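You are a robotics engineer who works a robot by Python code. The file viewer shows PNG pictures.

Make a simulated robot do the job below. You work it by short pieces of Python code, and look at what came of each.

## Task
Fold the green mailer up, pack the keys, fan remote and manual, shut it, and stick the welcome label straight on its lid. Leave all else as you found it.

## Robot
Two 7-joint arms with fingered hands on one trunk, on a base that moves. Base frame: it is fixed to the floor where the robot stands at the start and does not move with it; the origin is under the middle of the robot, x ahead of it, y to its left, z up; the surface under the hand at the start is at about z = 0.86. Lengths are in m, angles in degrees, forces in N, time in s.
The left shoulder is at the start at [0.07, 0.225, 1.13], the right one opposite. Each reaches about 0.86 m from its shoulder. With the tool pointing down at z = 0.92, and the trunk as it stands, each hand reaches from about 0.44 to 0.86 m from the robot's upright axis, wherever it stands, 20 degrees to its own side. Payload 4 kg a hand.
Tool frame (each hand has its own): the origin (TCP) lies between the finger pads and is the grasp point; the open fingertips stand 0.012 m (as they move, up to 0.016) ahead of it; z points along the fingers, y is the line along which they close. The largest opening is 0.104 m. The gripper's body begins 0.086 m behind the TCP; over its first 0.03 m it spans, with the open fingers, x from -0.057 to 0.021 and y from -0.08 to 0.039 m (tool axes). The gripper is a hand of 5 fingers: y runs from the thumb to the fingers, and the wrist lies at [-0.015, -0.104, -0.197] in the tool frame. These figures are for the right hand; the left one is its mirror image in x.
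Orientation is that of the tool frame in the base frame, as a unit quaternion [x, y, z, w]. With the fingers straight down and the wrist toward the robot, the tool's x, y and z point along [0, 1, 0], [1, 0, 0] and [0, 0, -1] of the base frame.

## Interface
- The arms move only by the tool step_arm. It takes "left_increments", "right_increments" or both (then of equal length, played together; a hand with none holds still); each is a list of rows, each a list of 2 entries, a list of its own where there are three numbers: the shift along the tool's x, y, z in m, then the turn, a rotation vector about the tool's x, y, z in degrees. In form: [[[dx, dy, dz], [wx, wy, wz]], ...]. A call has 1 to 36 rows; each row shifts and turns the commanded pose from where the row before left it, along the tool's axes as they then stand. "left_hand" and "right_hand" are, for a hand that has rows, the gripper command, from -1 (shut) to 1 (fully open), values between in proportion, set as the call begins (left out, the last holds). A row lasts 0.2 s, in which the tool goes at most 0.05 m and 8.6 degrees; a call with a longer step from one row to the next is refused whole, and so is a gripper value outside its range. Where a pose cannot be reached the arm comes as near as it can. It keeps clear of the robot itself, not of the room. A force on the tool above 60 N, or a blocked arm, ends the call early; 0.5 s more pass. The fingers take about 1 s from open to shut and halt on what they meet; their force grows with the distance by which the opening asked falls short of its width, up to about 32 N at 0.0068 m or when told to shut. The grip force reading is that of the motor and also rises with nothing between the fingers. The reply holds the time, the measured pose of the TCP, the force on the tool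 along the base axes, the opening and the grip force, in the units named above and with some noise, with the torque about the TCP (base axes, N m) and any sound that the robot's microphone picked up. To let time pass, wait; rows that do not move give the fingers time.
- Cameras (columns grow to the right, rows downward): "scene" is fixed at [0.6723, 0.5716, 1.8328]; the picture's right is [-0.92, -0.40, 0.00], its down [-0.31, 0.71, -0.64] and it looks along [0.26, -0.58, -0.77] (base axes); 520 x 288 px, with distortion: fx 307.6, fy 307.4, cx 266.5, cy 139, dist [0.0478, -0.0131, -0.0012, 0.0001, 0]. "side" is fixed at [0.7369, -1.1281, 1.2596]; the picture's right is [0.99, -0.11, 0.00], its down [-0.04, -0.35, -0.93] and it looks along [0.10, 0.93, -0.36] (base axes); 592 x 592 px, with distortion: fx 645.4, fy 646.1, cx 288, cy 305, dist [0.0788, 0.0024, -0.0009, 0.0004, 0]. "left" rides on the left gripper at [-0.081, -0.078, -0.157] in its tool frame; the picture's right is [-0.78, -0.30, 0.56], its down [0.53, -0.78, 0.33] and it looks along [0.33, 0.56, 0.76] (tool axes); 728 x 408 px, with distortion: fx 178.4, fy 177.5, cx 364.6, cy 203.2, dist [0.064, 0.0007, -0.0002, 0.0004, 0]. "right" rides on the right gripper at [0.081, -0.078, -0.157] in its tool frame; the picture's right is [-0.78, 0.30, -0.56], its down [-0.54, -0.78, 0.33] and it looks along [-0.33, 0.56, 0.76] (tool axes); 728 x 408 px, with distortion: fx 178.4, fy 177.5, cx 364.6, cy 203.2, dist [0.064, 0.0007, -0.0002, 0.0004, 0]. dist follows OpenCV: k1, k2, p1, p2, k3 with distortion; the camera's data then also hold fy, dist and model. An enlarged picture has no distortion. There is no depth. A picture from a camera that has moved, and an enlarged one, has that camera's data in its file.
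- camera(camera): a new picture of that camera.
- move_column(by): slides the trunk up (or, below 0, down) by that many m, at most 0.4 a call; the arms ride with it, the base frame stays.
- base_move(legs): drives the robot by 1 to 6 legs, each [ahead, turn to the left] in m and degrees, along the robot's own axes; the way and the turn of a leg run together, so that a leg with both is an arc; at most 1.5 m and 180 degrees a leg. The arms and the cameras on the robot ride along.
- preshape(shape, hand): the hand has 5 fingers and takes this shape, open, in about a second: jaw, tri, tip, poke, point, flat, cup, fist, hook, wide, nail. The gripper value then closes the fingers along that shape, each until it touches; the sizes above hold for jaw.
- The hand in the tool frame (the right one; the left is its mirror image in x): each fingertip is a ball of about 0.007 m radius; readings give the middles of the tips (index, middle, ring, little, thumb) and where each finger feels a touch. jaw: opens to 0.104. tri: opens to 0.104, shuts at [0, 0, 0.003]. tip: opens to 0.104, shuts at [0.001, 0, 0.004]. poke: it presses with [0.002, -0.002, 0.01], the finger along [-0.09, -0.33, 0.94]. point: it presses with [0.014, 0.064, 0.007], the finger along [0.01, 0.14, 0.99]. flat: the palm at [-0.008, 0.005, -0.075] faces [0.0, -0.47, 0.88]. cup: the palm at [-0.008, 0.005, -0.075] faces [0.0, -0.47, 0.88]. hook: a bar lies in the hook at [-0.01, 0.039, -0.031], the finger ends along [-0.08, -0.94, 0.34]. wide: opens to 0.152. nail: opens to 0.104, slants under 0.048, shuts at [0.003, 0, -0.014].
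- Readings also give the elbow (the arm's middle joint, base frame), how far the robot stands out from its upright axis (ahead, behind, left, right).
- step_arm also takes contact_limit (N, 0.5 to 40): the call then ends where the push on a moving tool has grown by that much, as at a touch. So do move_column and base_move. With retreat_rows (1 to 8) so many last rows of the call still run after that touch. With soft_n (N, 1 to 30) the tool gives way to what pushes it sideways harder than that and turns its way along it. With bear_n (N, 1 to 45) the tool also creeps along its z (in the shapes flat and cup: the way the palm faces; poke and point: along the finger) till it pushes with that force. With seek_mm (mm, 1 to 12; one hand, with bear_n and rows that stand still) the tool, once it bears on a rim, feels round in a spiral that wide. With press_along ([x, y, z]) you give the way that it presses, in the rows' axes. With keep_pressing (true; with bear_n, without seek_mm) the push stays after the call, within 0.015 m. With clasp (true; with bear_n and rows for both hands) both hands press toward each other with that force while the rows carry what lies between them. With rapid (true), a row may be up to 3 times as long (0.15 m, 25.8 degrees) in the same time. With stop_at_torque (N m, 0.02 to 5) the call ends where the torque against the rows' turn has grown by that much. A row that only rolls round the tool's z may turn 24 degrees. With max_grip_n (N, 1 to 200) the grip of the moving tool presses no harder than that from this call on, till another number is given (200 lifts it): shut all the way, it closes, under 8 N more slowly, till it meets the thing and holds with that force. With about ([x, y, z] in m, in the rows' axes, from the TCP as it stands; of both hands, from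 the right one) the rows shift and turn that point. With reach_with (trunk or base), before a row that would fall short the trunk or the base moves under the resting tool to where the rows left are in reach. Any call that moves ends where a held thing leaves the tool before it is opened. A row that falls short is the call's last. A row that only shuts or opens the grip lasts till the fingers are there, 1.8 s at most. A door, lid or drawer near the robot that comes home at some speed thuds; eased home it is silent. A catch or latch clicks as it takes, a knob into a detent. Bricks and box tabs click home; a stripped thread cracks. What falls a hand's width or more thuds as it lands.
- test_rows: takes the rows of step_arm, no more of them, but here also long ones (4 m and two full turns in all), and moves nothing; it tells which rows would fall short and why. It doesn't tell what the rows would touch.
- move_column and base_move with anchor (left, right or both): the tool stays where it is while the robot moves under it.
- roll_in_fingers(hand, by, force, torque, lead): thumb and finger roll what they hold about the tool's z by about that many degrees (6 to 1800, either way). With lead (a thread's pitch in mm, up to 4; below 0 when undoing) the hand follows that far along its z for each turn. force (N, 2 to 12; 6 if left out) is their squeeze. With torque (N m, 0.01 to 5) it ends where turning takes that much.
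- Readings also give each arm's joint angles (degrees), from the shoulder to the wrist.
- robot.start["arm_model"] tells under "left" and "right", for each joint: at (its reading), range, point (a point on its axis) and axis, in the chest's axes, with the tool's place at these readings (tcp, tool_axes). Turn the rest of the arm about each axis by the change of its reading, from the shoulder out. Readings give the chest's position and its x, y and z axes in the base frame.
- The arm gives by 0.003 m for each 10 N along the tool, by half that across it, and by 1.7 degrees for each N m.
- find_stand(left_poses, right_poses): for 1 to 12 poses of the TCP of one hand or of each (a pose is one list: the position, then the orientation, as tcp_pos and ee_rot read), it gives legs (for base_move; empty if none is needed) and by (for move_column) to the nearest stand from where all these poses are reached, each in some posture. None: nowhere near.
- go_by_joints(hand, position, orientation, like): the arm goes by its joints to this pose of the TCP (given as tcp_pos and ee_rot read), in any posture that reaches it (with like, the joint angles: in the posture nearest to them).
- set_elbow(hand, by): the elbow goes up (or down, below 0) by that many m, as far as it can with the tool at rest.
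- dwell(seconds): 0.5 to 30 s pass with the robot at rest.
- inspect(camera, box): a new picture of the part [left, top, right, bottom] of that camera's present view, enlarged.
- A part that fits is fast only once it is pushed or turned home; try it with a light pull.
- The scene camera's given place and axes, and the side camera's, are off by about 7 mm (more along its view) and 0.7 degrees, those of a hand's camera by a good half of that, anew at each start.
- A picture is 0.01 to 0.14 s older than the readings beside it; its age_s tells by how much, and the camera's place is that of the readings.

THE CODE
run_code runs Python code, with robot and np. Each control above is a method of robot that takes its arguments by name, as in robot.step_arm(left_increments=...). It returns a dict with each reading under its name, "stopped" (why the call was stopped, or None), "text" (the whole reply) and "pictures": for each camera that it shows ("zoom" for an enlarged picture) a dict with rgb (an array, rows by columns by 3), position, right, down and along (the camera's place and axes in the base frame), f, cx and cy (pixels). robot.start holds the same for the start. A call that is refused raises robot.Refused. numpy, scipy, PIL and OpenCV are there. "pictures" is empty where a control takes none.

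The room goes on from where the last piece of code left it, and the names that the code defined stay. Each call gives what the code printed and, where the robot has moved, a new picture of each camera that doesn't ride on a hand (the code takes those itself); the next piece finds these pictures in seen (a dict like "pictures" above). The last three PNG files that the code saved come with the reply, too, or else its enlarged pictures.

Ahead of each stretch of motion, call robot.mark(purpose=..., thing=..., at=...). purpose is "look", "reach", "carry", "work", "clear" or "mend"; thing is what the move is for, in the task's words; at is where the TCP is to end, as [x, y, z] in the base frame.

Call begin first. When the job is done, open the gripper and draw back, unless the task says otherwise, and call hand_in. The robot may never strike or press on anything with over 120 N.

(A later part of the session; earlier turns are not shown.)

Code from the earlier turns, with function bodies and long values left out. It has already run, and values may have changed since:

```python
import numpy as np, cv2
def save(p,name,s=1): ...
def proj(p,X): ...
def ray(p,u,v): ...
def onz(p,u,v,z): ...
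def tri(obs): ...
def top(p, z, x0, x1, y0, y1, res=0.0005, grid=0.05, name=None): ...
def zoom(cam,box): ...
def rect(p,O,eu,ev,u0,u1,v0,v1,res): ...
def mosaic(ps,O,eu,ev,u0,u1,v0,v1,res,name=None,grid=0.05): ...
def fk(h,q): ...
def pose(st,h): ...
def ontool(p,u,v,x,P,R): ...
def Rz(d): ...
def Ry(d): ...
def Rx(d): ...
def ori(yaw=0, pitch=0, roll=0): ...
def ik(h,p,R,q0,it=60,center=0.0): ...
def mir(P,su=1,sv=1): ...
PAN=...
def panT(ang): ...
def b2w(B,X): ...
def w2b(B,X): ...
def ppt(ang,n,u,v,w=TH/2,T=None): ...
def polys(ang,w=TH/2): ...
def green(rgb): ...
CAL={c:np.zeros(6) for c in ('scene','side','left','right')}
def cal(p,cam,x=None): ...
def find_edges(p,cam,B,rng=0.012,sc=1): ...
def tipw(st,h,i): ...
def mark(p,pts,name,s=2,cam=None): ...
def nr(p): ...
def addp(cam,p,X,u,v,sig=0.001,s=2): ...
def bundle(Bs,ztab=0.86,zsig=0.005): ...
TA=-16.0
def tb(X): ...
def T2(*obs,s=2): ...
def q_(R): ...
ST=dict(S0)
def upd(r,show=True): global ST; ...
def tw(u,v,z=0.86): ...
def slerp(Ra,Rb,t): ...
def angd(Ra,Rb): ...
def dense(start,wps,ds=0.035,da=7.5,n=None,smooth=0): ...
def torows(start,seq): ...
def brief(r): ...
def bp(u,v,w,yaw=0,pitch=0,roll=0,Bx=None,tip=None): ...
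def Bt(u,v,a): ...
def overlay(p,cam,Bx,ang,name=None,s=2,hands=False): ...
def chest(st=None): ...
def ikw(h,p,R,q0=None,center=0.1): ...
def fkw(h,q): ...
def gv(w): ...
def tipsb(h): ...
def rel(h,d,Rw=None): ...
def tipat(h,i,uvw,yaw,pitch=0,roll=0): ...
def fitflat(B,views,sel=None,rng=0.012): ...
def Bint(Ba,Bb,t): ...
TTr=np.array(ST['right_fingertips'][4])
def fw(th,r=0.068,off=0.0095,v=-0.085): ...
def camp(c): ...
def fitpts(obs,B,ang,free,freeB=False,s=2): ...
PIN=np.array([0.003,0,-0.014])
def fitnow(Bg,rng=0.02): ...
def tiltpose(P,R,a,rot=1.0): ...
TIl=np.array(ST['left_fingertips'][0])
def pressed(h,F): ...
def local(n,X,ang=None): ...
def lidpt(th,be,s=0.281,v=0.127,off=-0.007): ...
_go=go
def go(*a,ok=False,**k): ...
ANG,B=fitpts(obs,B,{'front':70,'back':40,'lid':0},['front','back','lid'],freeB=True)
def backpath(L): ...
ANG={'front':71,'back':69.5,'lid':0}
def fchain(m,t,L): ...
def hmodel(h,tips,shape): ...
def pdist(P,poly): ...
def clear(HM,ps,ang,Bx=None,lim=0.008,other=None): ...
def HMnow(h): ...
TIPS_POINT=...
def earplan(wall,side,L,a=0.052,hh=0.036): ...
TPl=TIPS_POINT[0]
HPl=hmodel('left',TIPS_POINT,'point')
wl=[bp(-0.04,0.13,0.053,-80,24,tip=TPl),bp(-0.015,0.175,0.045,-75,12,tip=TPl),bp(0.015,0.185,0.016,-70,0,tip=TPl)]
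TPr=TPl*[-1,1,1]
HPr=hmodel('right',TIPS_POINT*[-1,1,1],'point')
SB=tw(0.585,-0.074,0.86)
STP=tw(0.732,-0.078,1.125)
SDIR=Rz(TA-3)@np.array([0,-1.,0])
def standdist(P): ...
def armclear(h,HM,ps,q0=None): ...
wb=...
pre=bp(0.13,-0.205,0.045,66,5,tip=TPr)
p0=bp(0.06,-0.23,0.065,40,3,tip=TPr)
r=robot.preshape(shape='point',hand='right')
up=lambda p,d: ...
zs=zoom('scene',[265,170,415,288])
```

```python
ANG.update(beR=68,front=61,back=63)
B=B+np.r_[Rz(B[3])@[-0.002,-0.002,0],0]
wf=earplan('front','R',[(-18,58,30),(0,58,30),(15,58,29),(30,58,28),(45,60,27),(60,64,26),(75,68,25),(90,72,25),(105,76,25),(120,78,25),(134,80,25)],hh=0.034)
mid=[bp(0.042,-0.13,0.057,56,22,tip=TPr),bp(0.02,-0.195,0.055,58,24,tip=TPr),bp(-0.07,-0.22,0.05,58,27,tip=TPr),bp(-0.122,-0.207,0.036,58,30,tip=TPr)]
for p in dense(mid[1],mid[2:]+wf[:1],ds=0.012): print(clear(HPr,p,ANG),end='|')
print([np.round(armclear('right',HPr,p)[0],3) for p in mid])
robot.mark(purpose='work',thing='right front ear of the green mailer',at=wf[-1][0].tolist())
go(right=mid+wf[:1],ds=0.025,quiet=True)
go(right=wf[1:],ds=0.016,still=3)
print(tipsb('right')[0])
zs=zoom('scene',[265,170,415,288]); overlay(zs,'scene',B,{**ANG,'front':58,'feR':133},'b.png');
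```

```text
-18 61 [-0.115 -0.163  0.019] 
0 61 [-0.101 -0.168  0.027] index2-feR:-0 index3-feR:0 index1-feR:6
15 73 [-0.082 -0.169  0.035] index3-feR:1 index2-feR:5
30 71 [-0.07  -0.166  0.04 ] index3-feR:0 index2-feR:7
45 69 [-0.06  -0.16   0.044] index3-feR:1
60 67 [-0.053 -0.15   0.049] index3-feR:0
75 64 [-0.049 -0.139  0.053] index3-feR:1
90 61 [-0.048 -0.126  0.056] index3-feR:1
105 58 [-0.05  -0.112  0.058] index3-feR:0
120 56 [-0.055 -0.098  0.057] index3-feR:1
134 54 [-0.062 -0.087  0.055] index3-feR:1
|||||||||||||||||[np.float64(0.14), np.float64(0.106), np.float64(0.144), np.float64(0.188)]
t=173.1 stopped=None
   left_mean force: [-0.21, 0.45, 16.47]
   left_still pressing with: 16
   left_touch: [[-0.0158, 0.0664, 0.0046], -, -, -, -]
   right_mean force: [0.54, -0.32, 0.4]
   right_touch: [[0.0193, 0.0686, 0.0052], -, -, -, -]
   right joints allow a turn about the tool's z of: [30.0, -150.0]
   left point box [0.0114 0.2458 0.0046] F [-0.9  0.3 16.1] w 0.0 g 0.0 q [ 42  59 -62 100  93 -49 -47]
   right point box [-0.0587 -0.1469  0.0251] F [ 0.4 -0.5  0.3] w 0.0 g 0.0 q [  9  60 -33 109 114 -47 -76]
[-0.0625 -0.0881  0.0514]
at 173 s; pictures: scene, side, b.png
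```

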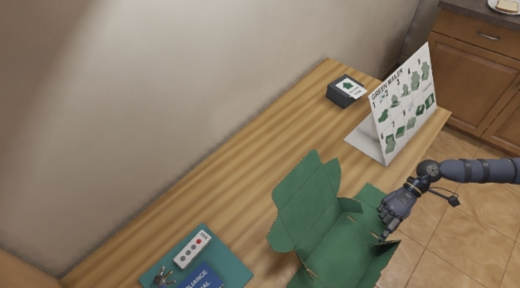

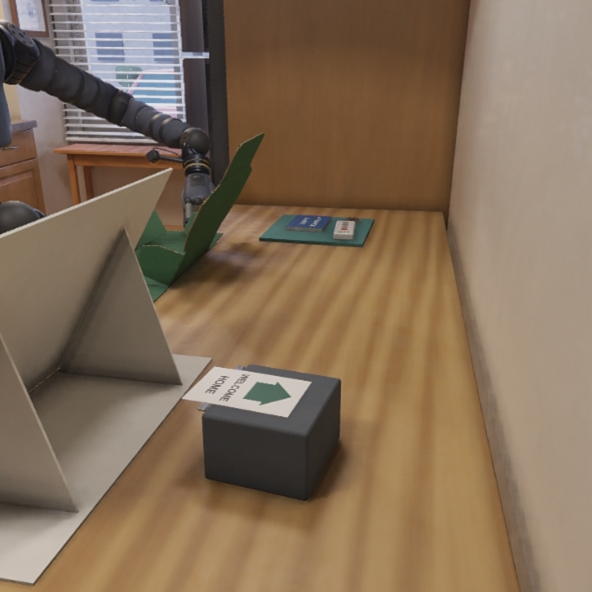

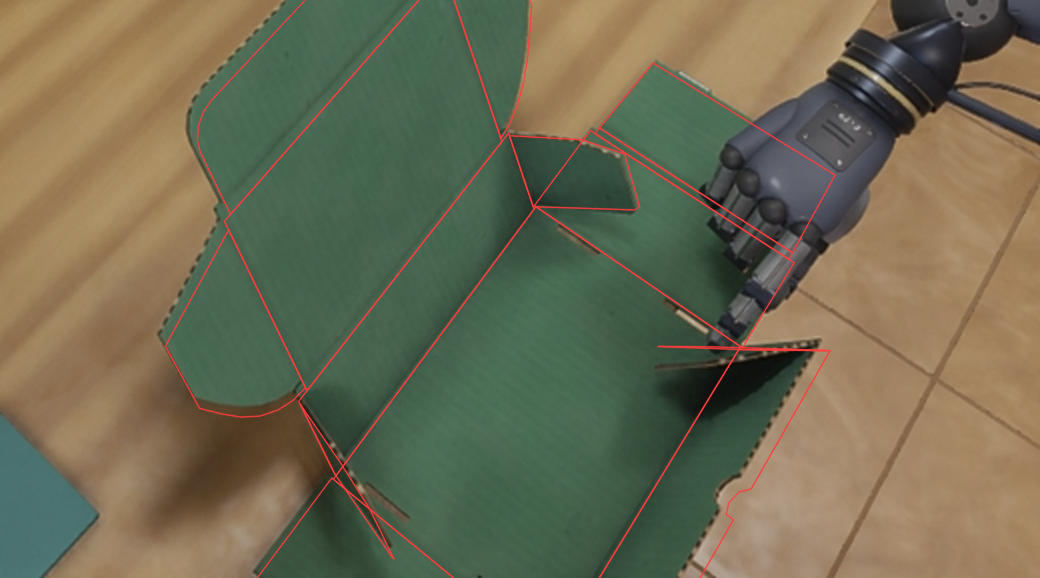

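```python
ANG.update(feR=76,front=64,back=61.5)
robot.mark(purpose='reach',thing='floor of the green mailer',at=bp(0.005,-0.015,0.012,75,0,tip=TPr)[0].tolist())
wr=[bp(-0.045,-0.135,0.06,78,22,tip=TPr),bp(-0.02,-0.14,0.115,76,12,tip=TPr),bp(0.0,-0.04,0.11,75,0,tip=TPr),bp(0.003,-0.012,0.05,75,-4,tip=TPr),bp(0.005,-0.012,0.016,75,-6,tip=TPr)]
for p in dense(wr[0],wr[1:],ds=0.02): print(clear(HPr,p,ANG),end='|')
go(right=wr,smooth=1,ds=0.03,quiet=True)
go(right=[pose(ST,'right')],still=6,bear_n=16,keep_pressing=True)
TIPS_NAIL=np.array([[-0.0013,0.0276,-0.0137],[0.0093,-0.0043,-0.0469],[0.0247,-0.0063,-0.0553],[0.0371,-0.0074,-0.0607],[-0.0012,-0.0293,-0.0149]])
TTl=TIPS_NAIL[4]; HNl=hmodel('left',TIPS_NAIL,'nail')
hov=bp(-0.055,0.30,0.05,-65,22,tip=TTl)
robot.mark(purpose='reach',thing='left side panel of the green mailer',at=hov[0].tolist())
go(left=[rel('left',[0,0.005,0.025]),hov],start={'left':pressed('left',16)},smooth=1,ds=0.03,quiet=True)
r=robot.preshape(shape='nail',hand='left'); upd(r,False); brief(r)
pl=camp('left'); overlay(pl,'left',B,ANG,'a.png'); pr=camp('right'); overlay(pr,'right',B,ANG,'b.png')
zs=zoom('scene',[265,170,415,288]); overlay(zs,'scene',B,ANG,'c.png');
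```

```text
index3-feR:-5 index2-feR:4|index3-feR:1||||||||||||||index3-floor:6|t=177.5 stopped=None
   left_mean force: [0.16, 0.22, 15.11]
   left_still pressing with: 16
   left_touch: [[-0.0158, 0.0661, 0.0055], -, -, -, -]
   right_mean force: [-2.25, -2.85, 10.75]
   right_still pressing with: 16
   right_touch: [[0.0149, 0.0671, 0.0053], -, -, -, -]
   right joints allow a turn about the tool's z of: [130.0, -170.0]
   left point box [0.0109 0.2457 0.0049] F [ 2.1 -0.1 14.2] w 0.0959 g 0.1 q [ 42  59 -62 100  92 -49 -46]
   right point box [ 0.0044 -0.0775  0.0129] F [-2.1 -5.2 17.7] w 0.096 g 0.0 q [ 38  40 -54 106  67 -66 -26]
t=180.2 stopped=None
   right_still pressing with: 16
   right_touch: [[0.0149, 0.068, 0.0049], -, -, -, -]
   left nail box [-0.0404  0.2738  0.0511] F [-0.5 -0.5  0.2] w 0.094 g 0.1 q [ 22  77 -50 111 127 -33 -75]
   right point box [ 0.0055 -0.0768  0.0113] F [-3.  -3.9 17.1] w 0.096 g 0.0 q [ 38  40 -54 105  68 -66 -26]
at 180 s; pictures: scene, side, a.png, b.png, c.png
```

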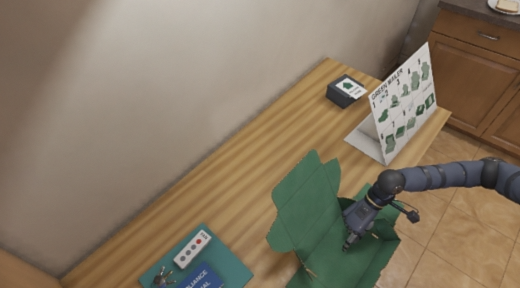

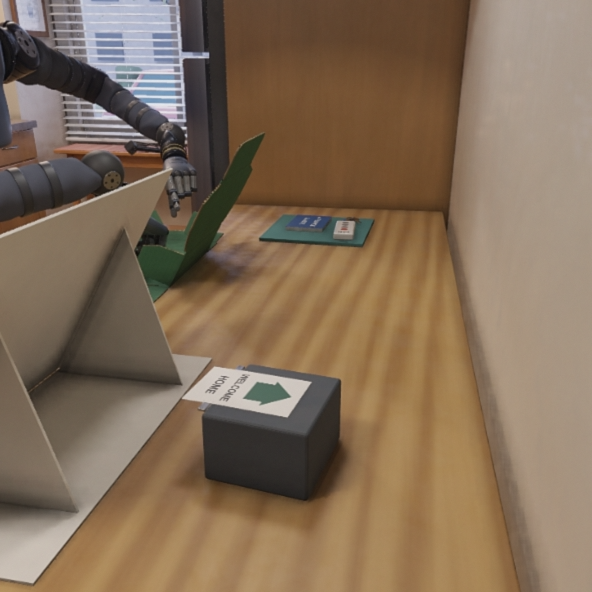

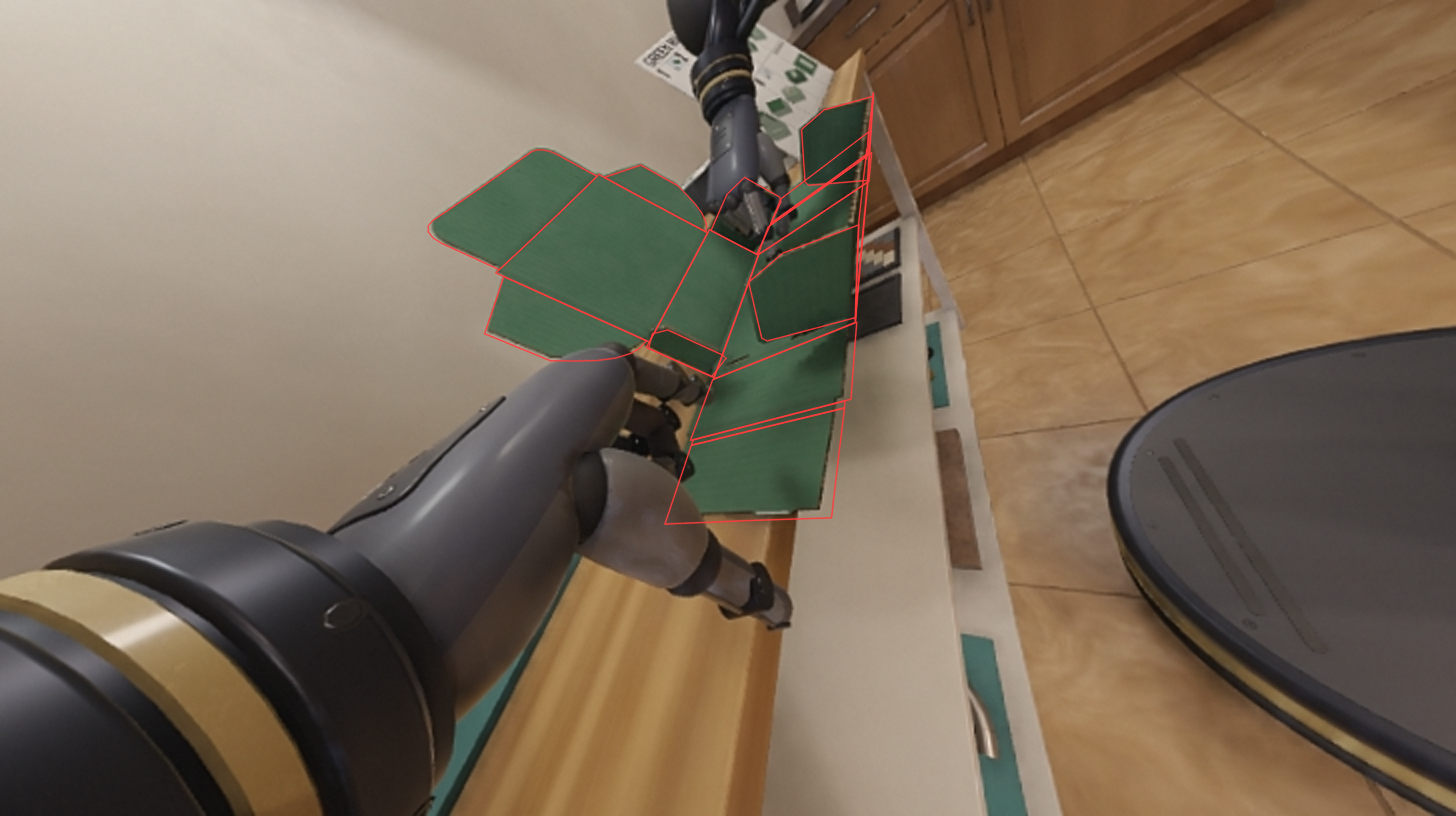

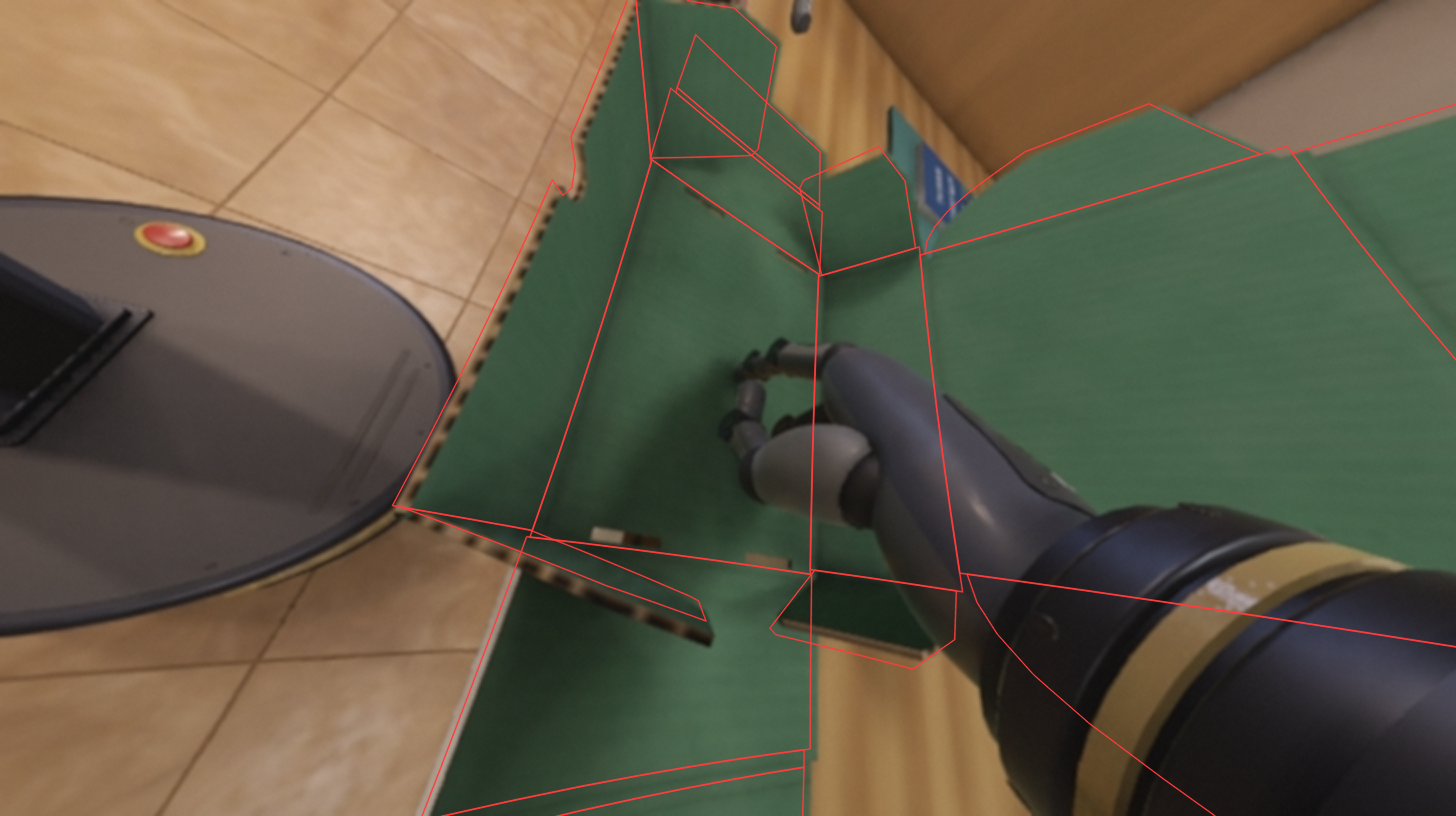

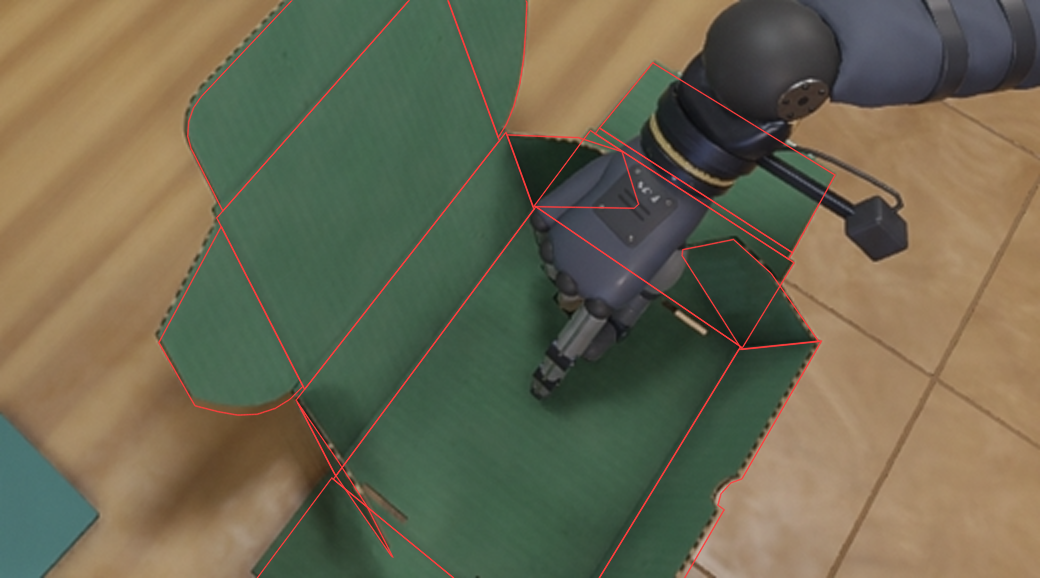

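```python
import inspect as _i
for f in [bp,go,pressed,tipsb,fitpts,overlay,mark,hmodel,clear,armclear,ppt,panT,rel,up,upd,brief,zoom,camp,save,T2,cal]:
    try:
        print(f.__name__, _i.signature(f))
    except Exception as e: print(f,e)
print(B,ANG)
print({k:v for k,v in ST.items() if k not in ('pictures','text')})
print(PAN)
print(TIPS_NAIL,TIPS_POINT,TPl,TPr,TTl,TTr,TIl,PIN)
pl=camp('left'); pr=camp('right')
save(pl,'l.png',2); save(pr,'r.png',2)
ps=camp('scene'); save(ps,'s.png',2)
```

```text
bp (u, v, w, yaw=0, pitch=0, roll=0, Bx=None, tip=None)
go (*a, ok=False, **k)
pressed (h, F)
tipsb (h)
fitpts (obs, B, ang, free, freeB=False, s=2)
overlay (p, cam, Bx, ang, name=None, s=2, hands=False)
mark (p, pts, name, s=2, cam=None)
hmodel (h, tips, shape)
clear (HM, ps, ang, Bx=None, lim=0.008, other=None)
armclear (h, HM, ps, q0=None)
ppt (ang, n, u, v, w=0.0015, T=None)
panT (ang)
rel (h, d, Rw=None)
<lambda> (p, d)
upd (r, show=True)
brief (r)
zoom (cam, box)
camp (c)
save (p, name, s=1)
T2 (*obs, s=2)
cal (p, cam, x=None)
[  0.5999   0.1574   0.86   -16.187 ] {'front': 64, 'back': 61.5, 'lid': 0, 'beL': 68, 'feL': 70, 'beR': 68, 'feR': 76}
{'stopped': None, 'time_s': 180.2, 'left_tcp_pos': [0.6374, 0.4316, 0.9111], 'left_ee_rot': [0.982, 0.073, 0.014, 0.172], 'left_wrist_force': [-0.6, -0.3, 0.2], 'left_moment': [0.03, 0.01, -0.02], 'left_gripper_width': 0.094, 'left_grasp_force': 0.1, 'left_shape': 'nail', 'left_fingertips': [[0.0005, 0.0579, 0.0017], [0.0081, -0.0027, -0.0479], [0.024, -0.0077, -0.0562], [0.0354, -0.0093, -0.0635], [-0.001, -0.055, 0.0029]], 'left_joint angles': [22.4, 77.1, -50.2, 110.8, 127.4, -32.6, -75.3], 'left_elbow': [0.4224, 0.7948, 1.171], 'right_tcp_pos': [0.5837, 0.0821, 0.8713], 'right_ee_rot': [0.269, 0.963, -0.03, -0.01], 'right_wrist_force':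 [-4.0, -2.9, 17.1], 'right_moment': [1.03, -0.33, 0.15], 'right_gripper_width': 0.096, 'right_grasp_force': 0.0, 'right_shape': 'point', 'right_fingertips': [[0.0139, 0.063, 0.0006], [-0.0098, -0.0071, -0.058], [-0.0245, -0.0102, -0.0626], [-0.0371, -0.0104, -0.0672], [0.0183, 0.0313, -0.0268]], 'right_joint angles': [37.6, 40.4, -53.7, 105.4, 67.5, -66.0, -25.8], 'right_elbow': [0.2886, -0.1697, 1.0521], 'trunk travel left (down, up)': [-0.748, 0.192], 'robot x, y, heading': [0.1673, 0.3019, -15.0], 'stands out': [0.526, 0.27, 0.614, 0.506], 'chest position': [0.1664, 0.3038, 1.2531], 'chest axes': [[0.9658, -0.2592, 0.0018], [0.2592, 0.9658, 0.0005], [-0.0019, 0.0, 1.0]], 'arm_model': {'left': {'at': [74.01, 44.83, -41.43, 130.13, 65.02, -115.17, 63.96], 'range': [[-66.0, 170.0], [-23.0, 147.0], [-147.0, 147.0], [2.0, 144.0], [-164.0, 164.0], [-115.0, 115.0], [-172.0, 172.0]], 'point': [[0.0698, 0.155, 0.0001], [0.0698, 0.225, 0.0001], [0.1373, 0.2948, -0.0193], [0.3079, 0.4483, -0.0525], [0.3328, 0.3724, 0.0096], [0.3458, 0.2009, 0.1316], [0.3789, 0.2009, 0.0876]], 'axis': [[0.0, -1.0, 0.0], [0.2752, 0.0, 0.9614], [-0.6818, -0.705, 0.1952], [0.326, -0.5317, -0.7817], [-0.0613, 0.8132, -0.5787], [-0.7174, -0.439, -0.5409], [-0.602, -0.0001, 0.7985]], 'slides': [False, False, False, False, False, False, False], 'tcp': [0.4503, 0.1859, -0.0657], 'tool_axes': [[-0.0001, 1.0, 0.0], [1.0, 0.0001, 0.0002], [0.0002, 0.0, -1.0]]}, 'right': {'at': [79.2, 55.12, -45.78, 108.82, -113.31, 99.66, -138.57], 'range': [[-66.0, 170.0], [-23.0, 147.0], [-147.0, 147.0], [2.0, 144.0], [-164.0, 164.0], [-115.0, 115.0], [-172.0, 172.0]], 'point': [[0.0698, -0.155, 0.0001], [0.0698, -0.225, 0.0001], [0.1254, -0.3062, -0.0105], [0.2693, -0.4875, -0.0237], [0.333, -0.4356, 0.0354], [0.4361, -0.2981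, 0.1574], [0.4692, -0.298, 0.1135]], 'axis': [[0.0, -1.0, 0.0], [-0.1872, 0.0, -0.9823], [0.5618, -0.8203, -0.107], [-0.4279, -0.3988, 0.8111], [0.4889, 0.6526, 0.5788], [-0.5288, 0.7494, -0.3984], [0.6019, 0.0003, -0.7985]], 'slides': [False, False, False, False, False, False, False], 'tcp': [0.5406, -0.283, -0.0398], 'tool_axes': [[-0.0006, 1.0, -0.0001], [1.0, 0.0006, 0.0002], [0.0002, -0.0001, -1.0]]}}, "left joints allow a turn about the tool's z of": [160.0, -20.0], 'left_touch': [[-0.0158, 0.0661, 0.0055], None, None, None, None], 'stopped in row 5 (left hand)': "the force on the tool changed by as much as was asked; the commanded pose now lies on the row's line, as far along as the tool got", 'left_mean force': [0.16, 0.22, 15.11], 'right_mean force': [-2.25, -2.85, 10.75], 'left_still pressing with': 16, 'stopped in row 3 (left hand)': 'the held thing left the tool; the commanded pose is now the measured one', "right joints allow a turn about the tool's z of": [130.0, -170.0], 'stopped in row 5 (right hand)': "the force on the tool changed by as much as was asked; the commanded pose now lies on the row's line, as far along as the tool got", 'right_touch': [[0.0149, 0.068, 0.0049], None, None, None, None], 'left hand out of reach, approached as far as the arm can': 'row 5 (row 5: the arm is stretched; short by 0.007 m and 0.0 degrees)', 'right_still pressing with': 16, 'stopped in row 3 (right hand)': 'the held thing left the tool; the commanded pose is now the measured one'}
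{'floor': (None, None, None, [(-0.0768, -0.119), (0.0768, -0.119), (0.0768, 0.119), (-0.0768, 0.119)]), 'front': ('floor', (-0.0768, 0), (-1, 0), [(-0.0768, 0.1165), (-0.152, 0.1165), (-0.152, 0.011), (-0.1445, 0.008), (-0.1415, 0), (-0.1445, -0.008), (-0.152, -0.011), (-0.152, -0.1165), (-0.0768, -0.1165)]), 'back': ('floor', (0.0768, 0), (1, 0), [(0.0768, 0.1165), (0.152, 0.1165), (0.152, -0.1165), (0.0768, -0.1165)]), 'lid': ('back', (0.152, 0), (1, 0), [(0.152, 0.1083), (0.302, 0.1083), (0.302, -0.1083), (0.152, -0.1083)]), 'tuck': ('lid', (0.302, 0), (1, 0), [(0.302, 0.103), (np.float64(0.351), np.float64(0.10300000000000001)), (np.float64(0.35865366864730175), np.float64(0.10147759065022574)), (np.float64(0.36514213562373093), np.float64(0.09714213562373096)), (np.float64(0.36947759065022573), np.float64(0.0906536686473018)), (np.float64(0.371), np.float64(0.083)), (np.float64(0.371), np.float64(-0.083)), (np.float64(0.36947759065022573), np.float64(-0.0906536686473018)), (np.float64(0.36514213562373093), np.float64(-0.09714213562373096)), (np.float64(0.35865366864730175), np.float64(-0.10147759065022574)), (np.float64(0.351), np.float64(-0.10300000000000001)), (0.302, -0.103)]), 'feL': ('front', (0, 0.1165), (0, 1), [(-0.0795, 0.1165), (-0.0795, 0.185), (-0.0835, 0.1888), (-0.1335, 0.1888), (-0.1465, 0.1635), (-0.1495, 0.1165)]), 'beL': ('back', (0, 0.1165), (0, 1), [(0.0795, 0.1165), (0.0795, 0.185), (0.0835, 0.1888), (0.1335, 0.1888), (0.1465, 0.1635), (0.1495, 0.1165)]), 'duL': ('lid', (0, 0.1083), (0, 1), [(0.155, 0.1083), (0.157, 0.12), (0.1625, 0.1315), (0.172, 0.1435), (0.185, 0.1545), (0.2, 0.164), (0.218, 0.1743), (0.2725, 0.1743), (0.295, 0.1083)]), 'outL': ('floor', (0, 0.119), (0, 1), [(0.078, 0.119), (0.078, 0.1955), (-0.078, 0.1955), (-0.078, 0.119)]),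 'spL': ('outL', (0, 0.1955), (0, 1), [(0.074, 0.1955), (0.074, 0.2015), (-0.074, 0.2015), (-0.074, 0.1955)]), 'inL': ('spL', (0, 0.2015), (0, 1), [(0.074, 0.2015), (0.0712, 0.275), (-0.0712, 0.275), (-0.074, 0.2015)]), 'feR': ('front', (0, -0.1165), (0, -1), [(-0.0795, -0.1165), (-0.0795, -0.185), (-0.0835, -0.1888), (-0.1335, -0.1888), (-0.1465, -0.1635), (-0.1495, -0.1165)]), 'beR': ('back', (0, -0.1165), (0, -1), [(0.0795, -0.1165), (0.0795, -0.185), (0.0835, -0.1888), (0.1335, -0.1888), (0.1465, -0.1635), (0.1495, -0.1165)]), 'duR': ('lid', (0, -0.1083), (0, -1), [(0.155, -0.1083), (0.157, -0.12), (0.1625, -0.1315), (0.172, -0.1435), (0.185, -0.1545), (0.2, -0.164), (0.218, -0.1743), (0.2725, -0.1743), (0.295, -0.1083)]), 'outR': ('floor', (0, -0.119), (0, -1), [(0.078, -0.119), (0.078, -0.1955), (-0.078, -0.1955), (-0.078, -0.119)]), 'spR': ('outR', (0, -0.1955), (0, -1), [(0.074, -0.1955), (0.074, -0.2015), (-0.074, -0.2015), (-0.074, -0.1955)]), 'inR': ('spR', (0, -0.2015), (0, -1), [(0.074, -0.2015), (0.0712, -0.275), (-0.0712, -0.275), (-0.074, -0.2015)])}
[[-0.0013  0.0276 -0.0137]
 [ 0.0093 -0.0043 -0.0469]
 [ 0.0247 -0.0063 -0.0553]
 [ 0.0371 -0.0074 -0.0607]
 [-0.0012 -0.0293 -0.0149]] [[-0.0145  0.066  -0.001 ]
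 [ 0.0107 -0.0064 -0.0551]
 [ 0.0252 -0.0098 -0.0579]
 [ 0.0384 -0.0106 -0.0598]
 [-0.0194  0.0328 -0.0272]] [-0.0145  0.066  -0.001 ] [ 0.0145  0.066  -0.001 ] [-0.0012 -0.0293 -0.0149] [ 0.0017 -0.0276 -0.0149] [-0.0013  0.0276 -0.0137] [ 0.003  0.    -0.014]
at 180 s; pictures: l.png, r.png, s.png
```

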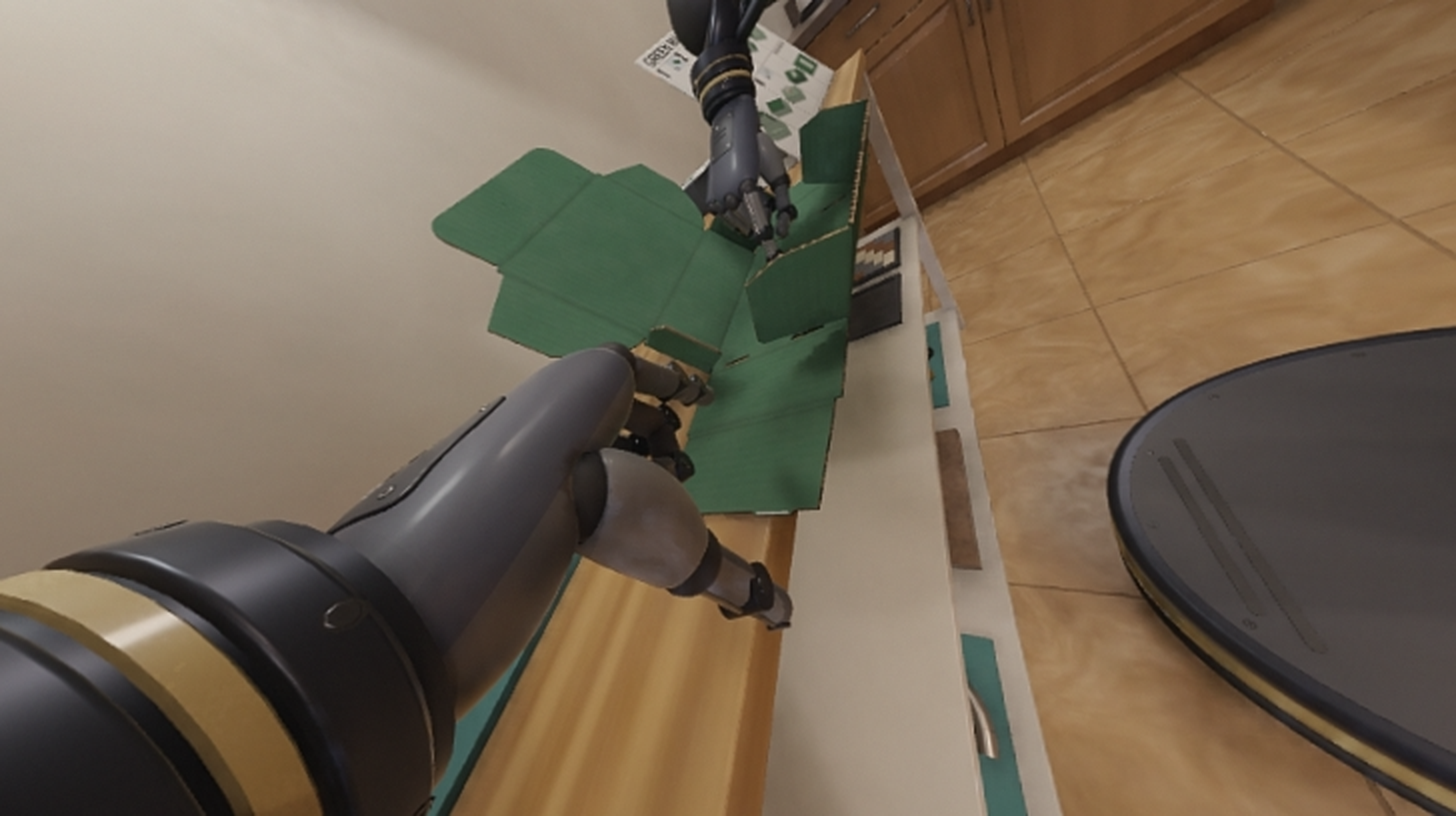

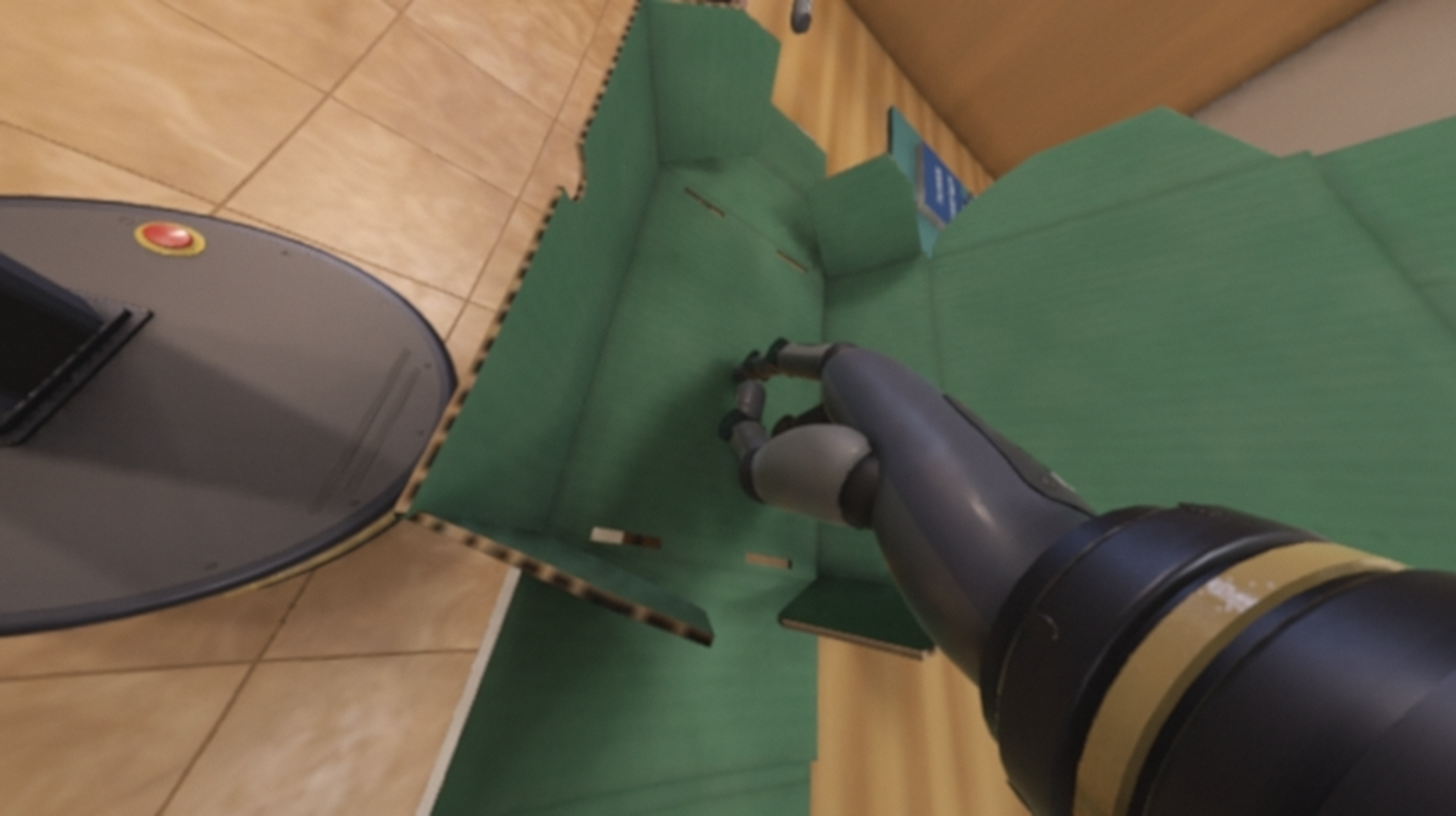

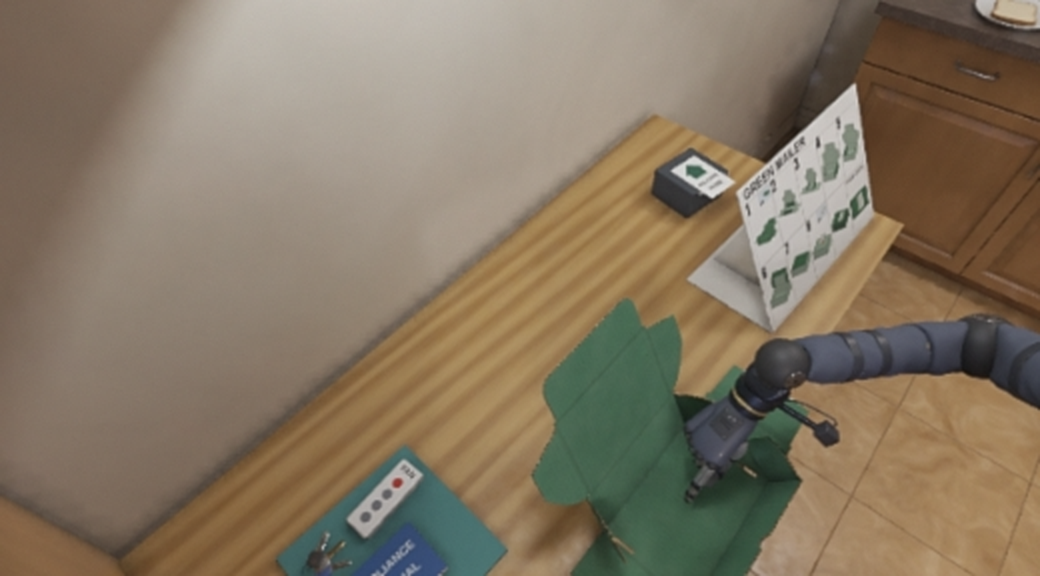

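```python
overlay(pl,'left',B,ANG,'ol.png'); overlay(pr,'right',B,ANG,'or.png')
zl=zoom('left',[330,150,450,280]); save(zl,'zl.png',1)
print(zl['rgb'].shape, {k:zl[k] for k in ('f','cx','cy')})
import dis
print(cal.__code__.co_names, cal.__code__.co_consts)
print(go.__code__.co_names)
```

```text
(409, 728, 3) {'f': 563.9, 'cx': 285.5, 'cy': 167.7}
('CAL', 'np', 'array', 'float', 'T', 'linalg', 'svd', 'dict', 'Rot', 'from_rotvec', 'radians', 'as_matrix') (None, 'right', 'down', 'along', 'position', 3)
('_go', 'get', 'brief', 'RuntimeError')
at 180 s; pictures: ol.png, or.png, zl.png
```

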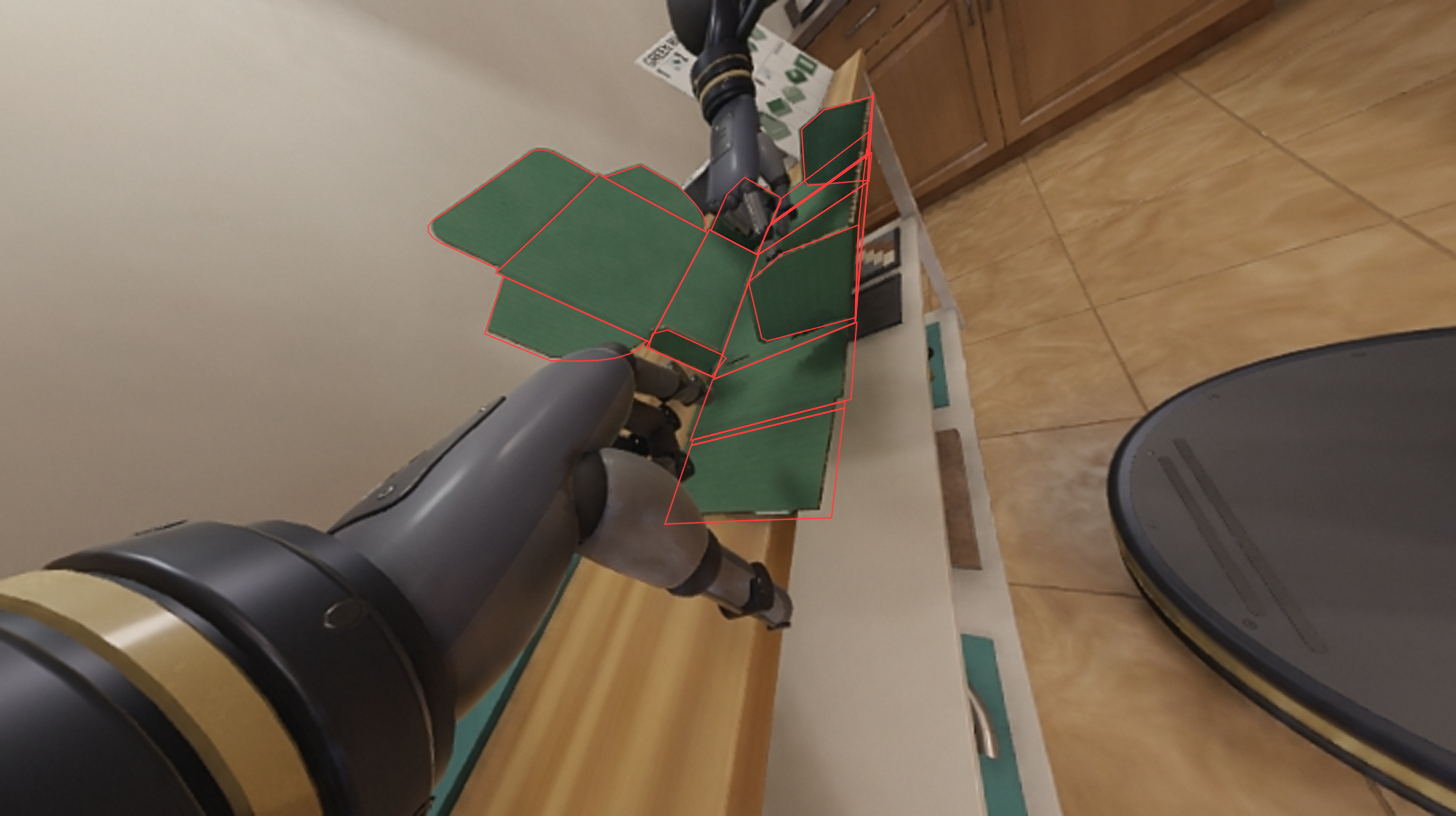

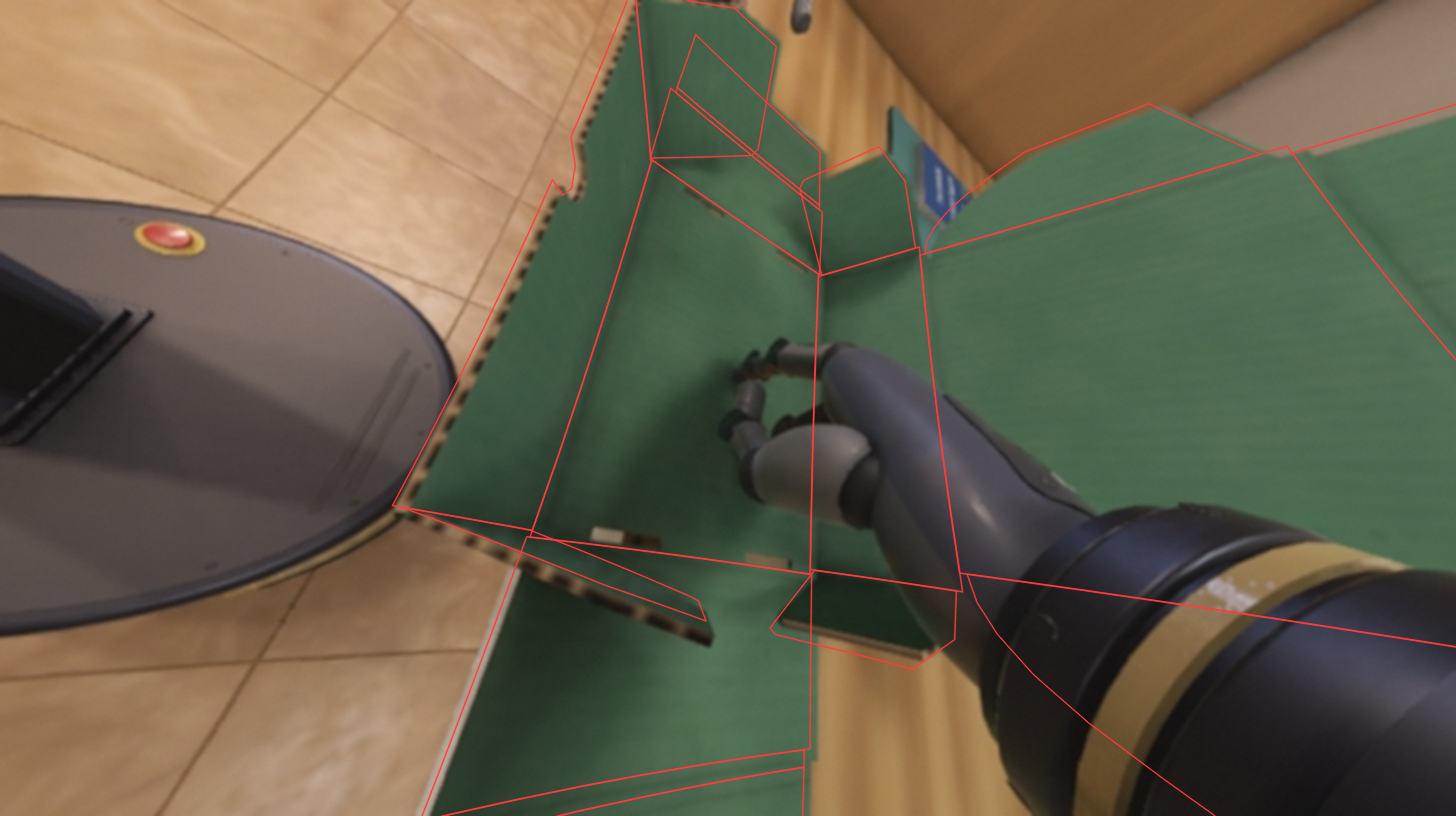

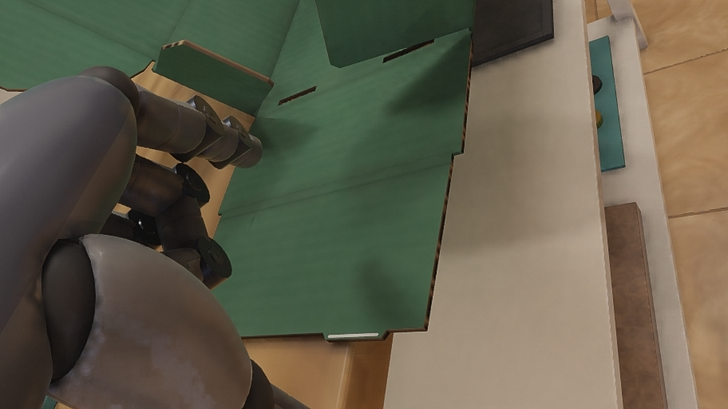

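```python
obsR=[('right',pr,(626,538),'floor',-0.041,-0.1128,0.003),('right',pr,(768,561),'floor',0.041,-0.1128,0.003),
('right',pr,(705,202),'floor',-0.041,0.1128,0.003),('right',pr,(792,261),'floor',0.041,0.1128,0.003),
('right',pr,(817,760),'outR',0.078,-0.1955,0.003),('right',pr,(826,154),'inL',0.0712,0.275,0.003)]
obsL=[('left',pl,(820,509),'inL',-0.0712,0.275,0.0015),('left',pl,(843,395),'outL',-0.078,0.1955,0.0015),('left',pl,(849,320),'outL',-0.078,0.119,0.0015),
('left',pl,(737,360),'floor',0.041,0.1128,0.003),('left',pl,(807,333),'floor',-0.041,0.1128,0.003)]
for ob in (obsR,obsL,obsR+obsL):
    a_,B_=fitpts(ob,B,ANG,[],freeB=True); print(B_, tb(np.array(B_[:3])))
print(tipsb('left'),tipsb('right'))
print(CAL)
```

```text
{} [  0.6026   0.1547   0.86   -16.6158] res mm [0.6 0.6 0.8 1.  1.1 1.4]
[  0.6026   0.1547   0.86   -16.6158] [0.5366 0.3148 0.86  ]
{} [  0.6032   0.1501   0.86   -16.6222] res mm [0.2 0.8 0.5 1.  1.5]
[  0.6032   0.1501   0.86   -16.6222] [0.5384 0.3106 0.86  ]
{} [  0.6026   0.1532   0.86   -16.5447] res mm [1.5 1.  1.7 2.  0.5 1.9 2.5 2.  2.3 2.5 1.7]
[  0.6026   0.1532   0.86   -16.5447] [0.537  0.3134 0.86  ]
[[-0.017   0.224   0.0692]
 [-0.041   0.2942  0.0952]
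 [-0.0297  0.3077  0.1014]
 [-0.021   0.3161  0.1077]
 [-0.0625  0.3195  0.0297]] [[ 0.0083 -0.0125  0.0068]
 [ 0.0142 -0.0827  0.0696]
 [ 0.0277 -0.0893  0.0743]
 [ 0.0399 -0.0924  0.0789]
 [-0.0036 -0.0403  0.0361]]
{'scene': array([-0.0067, -0.0052,  0.0097,  0.195 , -0.0973, -0.0746]), 'side': array([-0.0001, -0.0012,  0.0071, -0.2082, -0.0222,  0.0357]), 'left': array([ 0.002 , -0.0017,  0.0057, -0.0674, -0.307 ,  0.0838]), 'right': array([-0.0004, -0.002 , -0.0033, -0.1344,  0.1821, -0.2286])}
at 180 s; pictures: none, as the robot has not moved
```

```python
B=np.array([0.6028,0.1528,0.86,-16.58])
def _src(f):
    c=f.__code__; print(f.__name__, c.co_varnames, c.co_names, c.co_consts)
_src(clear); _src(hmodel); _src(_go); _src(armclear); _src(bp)
print(type(HNl), np.shape(HNl) if not isinstance(HNl,dict) else HNl.keys())
print(HNl if not hasattr(HNl,'shape') else HNl[:5])
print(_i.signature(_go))
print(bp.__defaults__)
```

```text
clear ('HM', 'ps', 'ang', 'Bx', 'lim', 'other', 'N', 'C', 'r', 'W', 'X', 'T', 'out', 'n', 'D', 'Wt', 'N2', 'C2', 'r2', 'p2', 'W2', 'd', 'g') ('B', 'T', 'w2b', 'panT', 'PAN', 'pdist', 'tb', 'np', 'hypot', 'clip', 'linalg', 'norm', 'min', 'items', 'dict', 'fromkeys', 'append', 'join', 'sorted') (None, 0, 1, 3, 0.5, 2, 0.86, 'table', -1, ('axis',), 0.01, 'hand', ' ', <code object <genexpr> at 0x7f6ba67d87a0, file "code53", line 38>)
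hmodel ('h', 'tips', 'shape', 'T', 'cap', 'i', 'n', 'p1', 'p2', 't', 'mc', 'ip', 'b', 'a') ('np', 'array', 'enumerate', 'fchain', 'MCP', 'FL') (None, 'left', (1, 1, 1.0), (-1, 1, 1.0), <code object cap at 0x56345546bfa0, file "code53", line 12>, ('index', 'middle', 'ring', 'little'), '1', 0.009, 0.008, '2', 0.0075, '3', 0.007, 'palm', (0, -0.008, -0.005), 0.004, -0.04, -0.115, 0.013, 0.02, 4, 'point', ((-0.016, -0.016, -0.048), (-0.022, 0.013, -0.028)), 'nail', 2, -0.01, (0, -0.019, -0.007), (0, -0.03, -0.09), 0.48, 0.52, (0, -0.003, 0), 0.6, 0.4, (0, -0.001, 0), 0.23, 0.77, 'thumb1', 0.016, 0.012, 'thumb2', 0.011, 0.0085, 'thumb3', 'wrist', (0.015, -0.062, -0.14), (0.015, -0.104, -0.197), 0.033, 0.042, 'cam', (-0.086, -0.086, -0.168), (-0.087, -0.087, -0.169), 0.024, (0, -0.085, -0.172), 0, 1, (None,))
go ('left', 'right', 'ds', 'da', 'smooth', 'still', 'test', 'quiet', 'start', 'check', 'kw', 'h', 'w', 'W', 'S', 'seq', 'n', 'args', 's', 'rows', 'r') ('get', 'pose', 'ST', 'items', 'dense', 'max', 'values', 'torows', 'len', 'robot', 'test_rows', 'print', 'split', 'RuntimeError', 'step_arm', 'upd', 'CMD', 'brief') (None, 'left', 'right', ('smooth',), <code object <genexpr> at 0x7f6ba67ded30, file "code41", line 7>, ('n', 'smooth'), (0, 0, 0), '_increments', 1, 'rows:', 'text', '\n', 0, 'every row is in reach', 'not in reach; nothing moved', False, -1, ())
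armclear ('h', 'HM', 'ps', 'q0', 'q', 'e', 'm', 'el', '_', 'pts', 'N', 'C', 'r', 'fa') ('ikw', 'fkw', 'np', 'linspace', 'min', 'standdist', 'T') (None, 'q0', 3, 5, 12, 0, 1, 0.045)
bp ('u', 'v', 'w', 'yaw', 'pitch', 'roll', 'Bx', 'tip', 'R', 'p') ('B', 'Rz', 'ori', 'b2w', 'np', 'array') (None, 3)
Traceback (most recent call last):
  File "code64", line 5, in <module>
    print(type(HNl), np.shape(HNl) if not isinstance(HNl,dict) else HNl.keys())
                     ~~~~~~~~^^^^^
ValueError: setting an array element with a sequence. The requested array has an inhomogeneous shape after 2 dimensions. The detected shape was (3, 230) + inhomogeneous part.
at 180 s; pictures: none, as the robot has not moved
```

```python
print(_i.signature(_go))
def sidept(sg,th,ph,r,off,u):
    # point on outer face of inner wall; th outer angle, ph total top-crease angle (split evenly), r from top hinge (mid spacer), off outward offset
    th_=np.radians(th); a=np.radians(th+ph/2); b=np.radians(th+ph)
    v=0.119+0.0765*np.cos(th_)+0.006*np.cos(a)+(r-0.006)*np.cos(b)+off*np.sin(b)
    w=0.0015+0.0765*np.sin(th_)+0.006*np.sin(a)+(r-0.006)*np.sin(b)-off*np.cos(b)
    return (u,sg*v,w)
def AL(th,ph,**k):
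    a=dict(ANG); a.update(outL=th,spL=ph/2,inL=ph/2); a.update(k); return a
HR=HMnow('right'); oth=(HR,pose(ST,'right'))
plan=[(0,0,-68,24),(20,0,-68,24),(45,0,-68,22),(70,0,-68,20),(90,0,-68,20),(92,30,-68,24),(92,65,-68,30),(120,0,-68,30)]
for th,ph,yw,pt in plan:
    r=0.0715 if ph>0 or th<100 else 0.05
    X=sidept(1,th,ph,r,0.0088,-0.056)
    ps_=bp(*X,yw,pt,tip=TTl)
    try:
        c=clear(HNl,ps_,AL(th,ph),lim=0.012,other=oth)
    except Exception as e:
        c=repr(e)
    print(th,ph,np.round(X,4),c)
```

```text
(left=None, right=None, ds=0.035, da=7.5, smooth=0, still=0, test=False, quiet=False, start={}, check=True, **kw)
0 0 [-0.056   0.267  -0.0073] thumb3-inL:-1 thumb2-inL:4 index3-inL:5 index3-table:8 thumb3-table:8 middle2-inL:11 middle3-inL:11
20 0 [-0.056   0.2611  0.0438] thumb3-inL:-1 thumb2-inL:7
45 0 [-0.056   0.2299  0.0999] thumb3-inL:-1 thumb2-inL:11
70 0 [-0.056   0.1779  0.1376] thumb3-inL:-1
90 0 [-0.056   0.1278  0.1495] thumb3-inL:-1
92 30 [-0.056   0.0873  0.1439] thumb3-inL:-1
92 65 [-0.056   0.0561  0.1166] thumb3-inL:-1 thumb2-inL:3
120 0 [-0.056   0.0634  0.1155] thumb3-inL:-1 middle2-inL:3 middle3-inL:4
at 180 s; pictures: none, as the robot has not moved
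```

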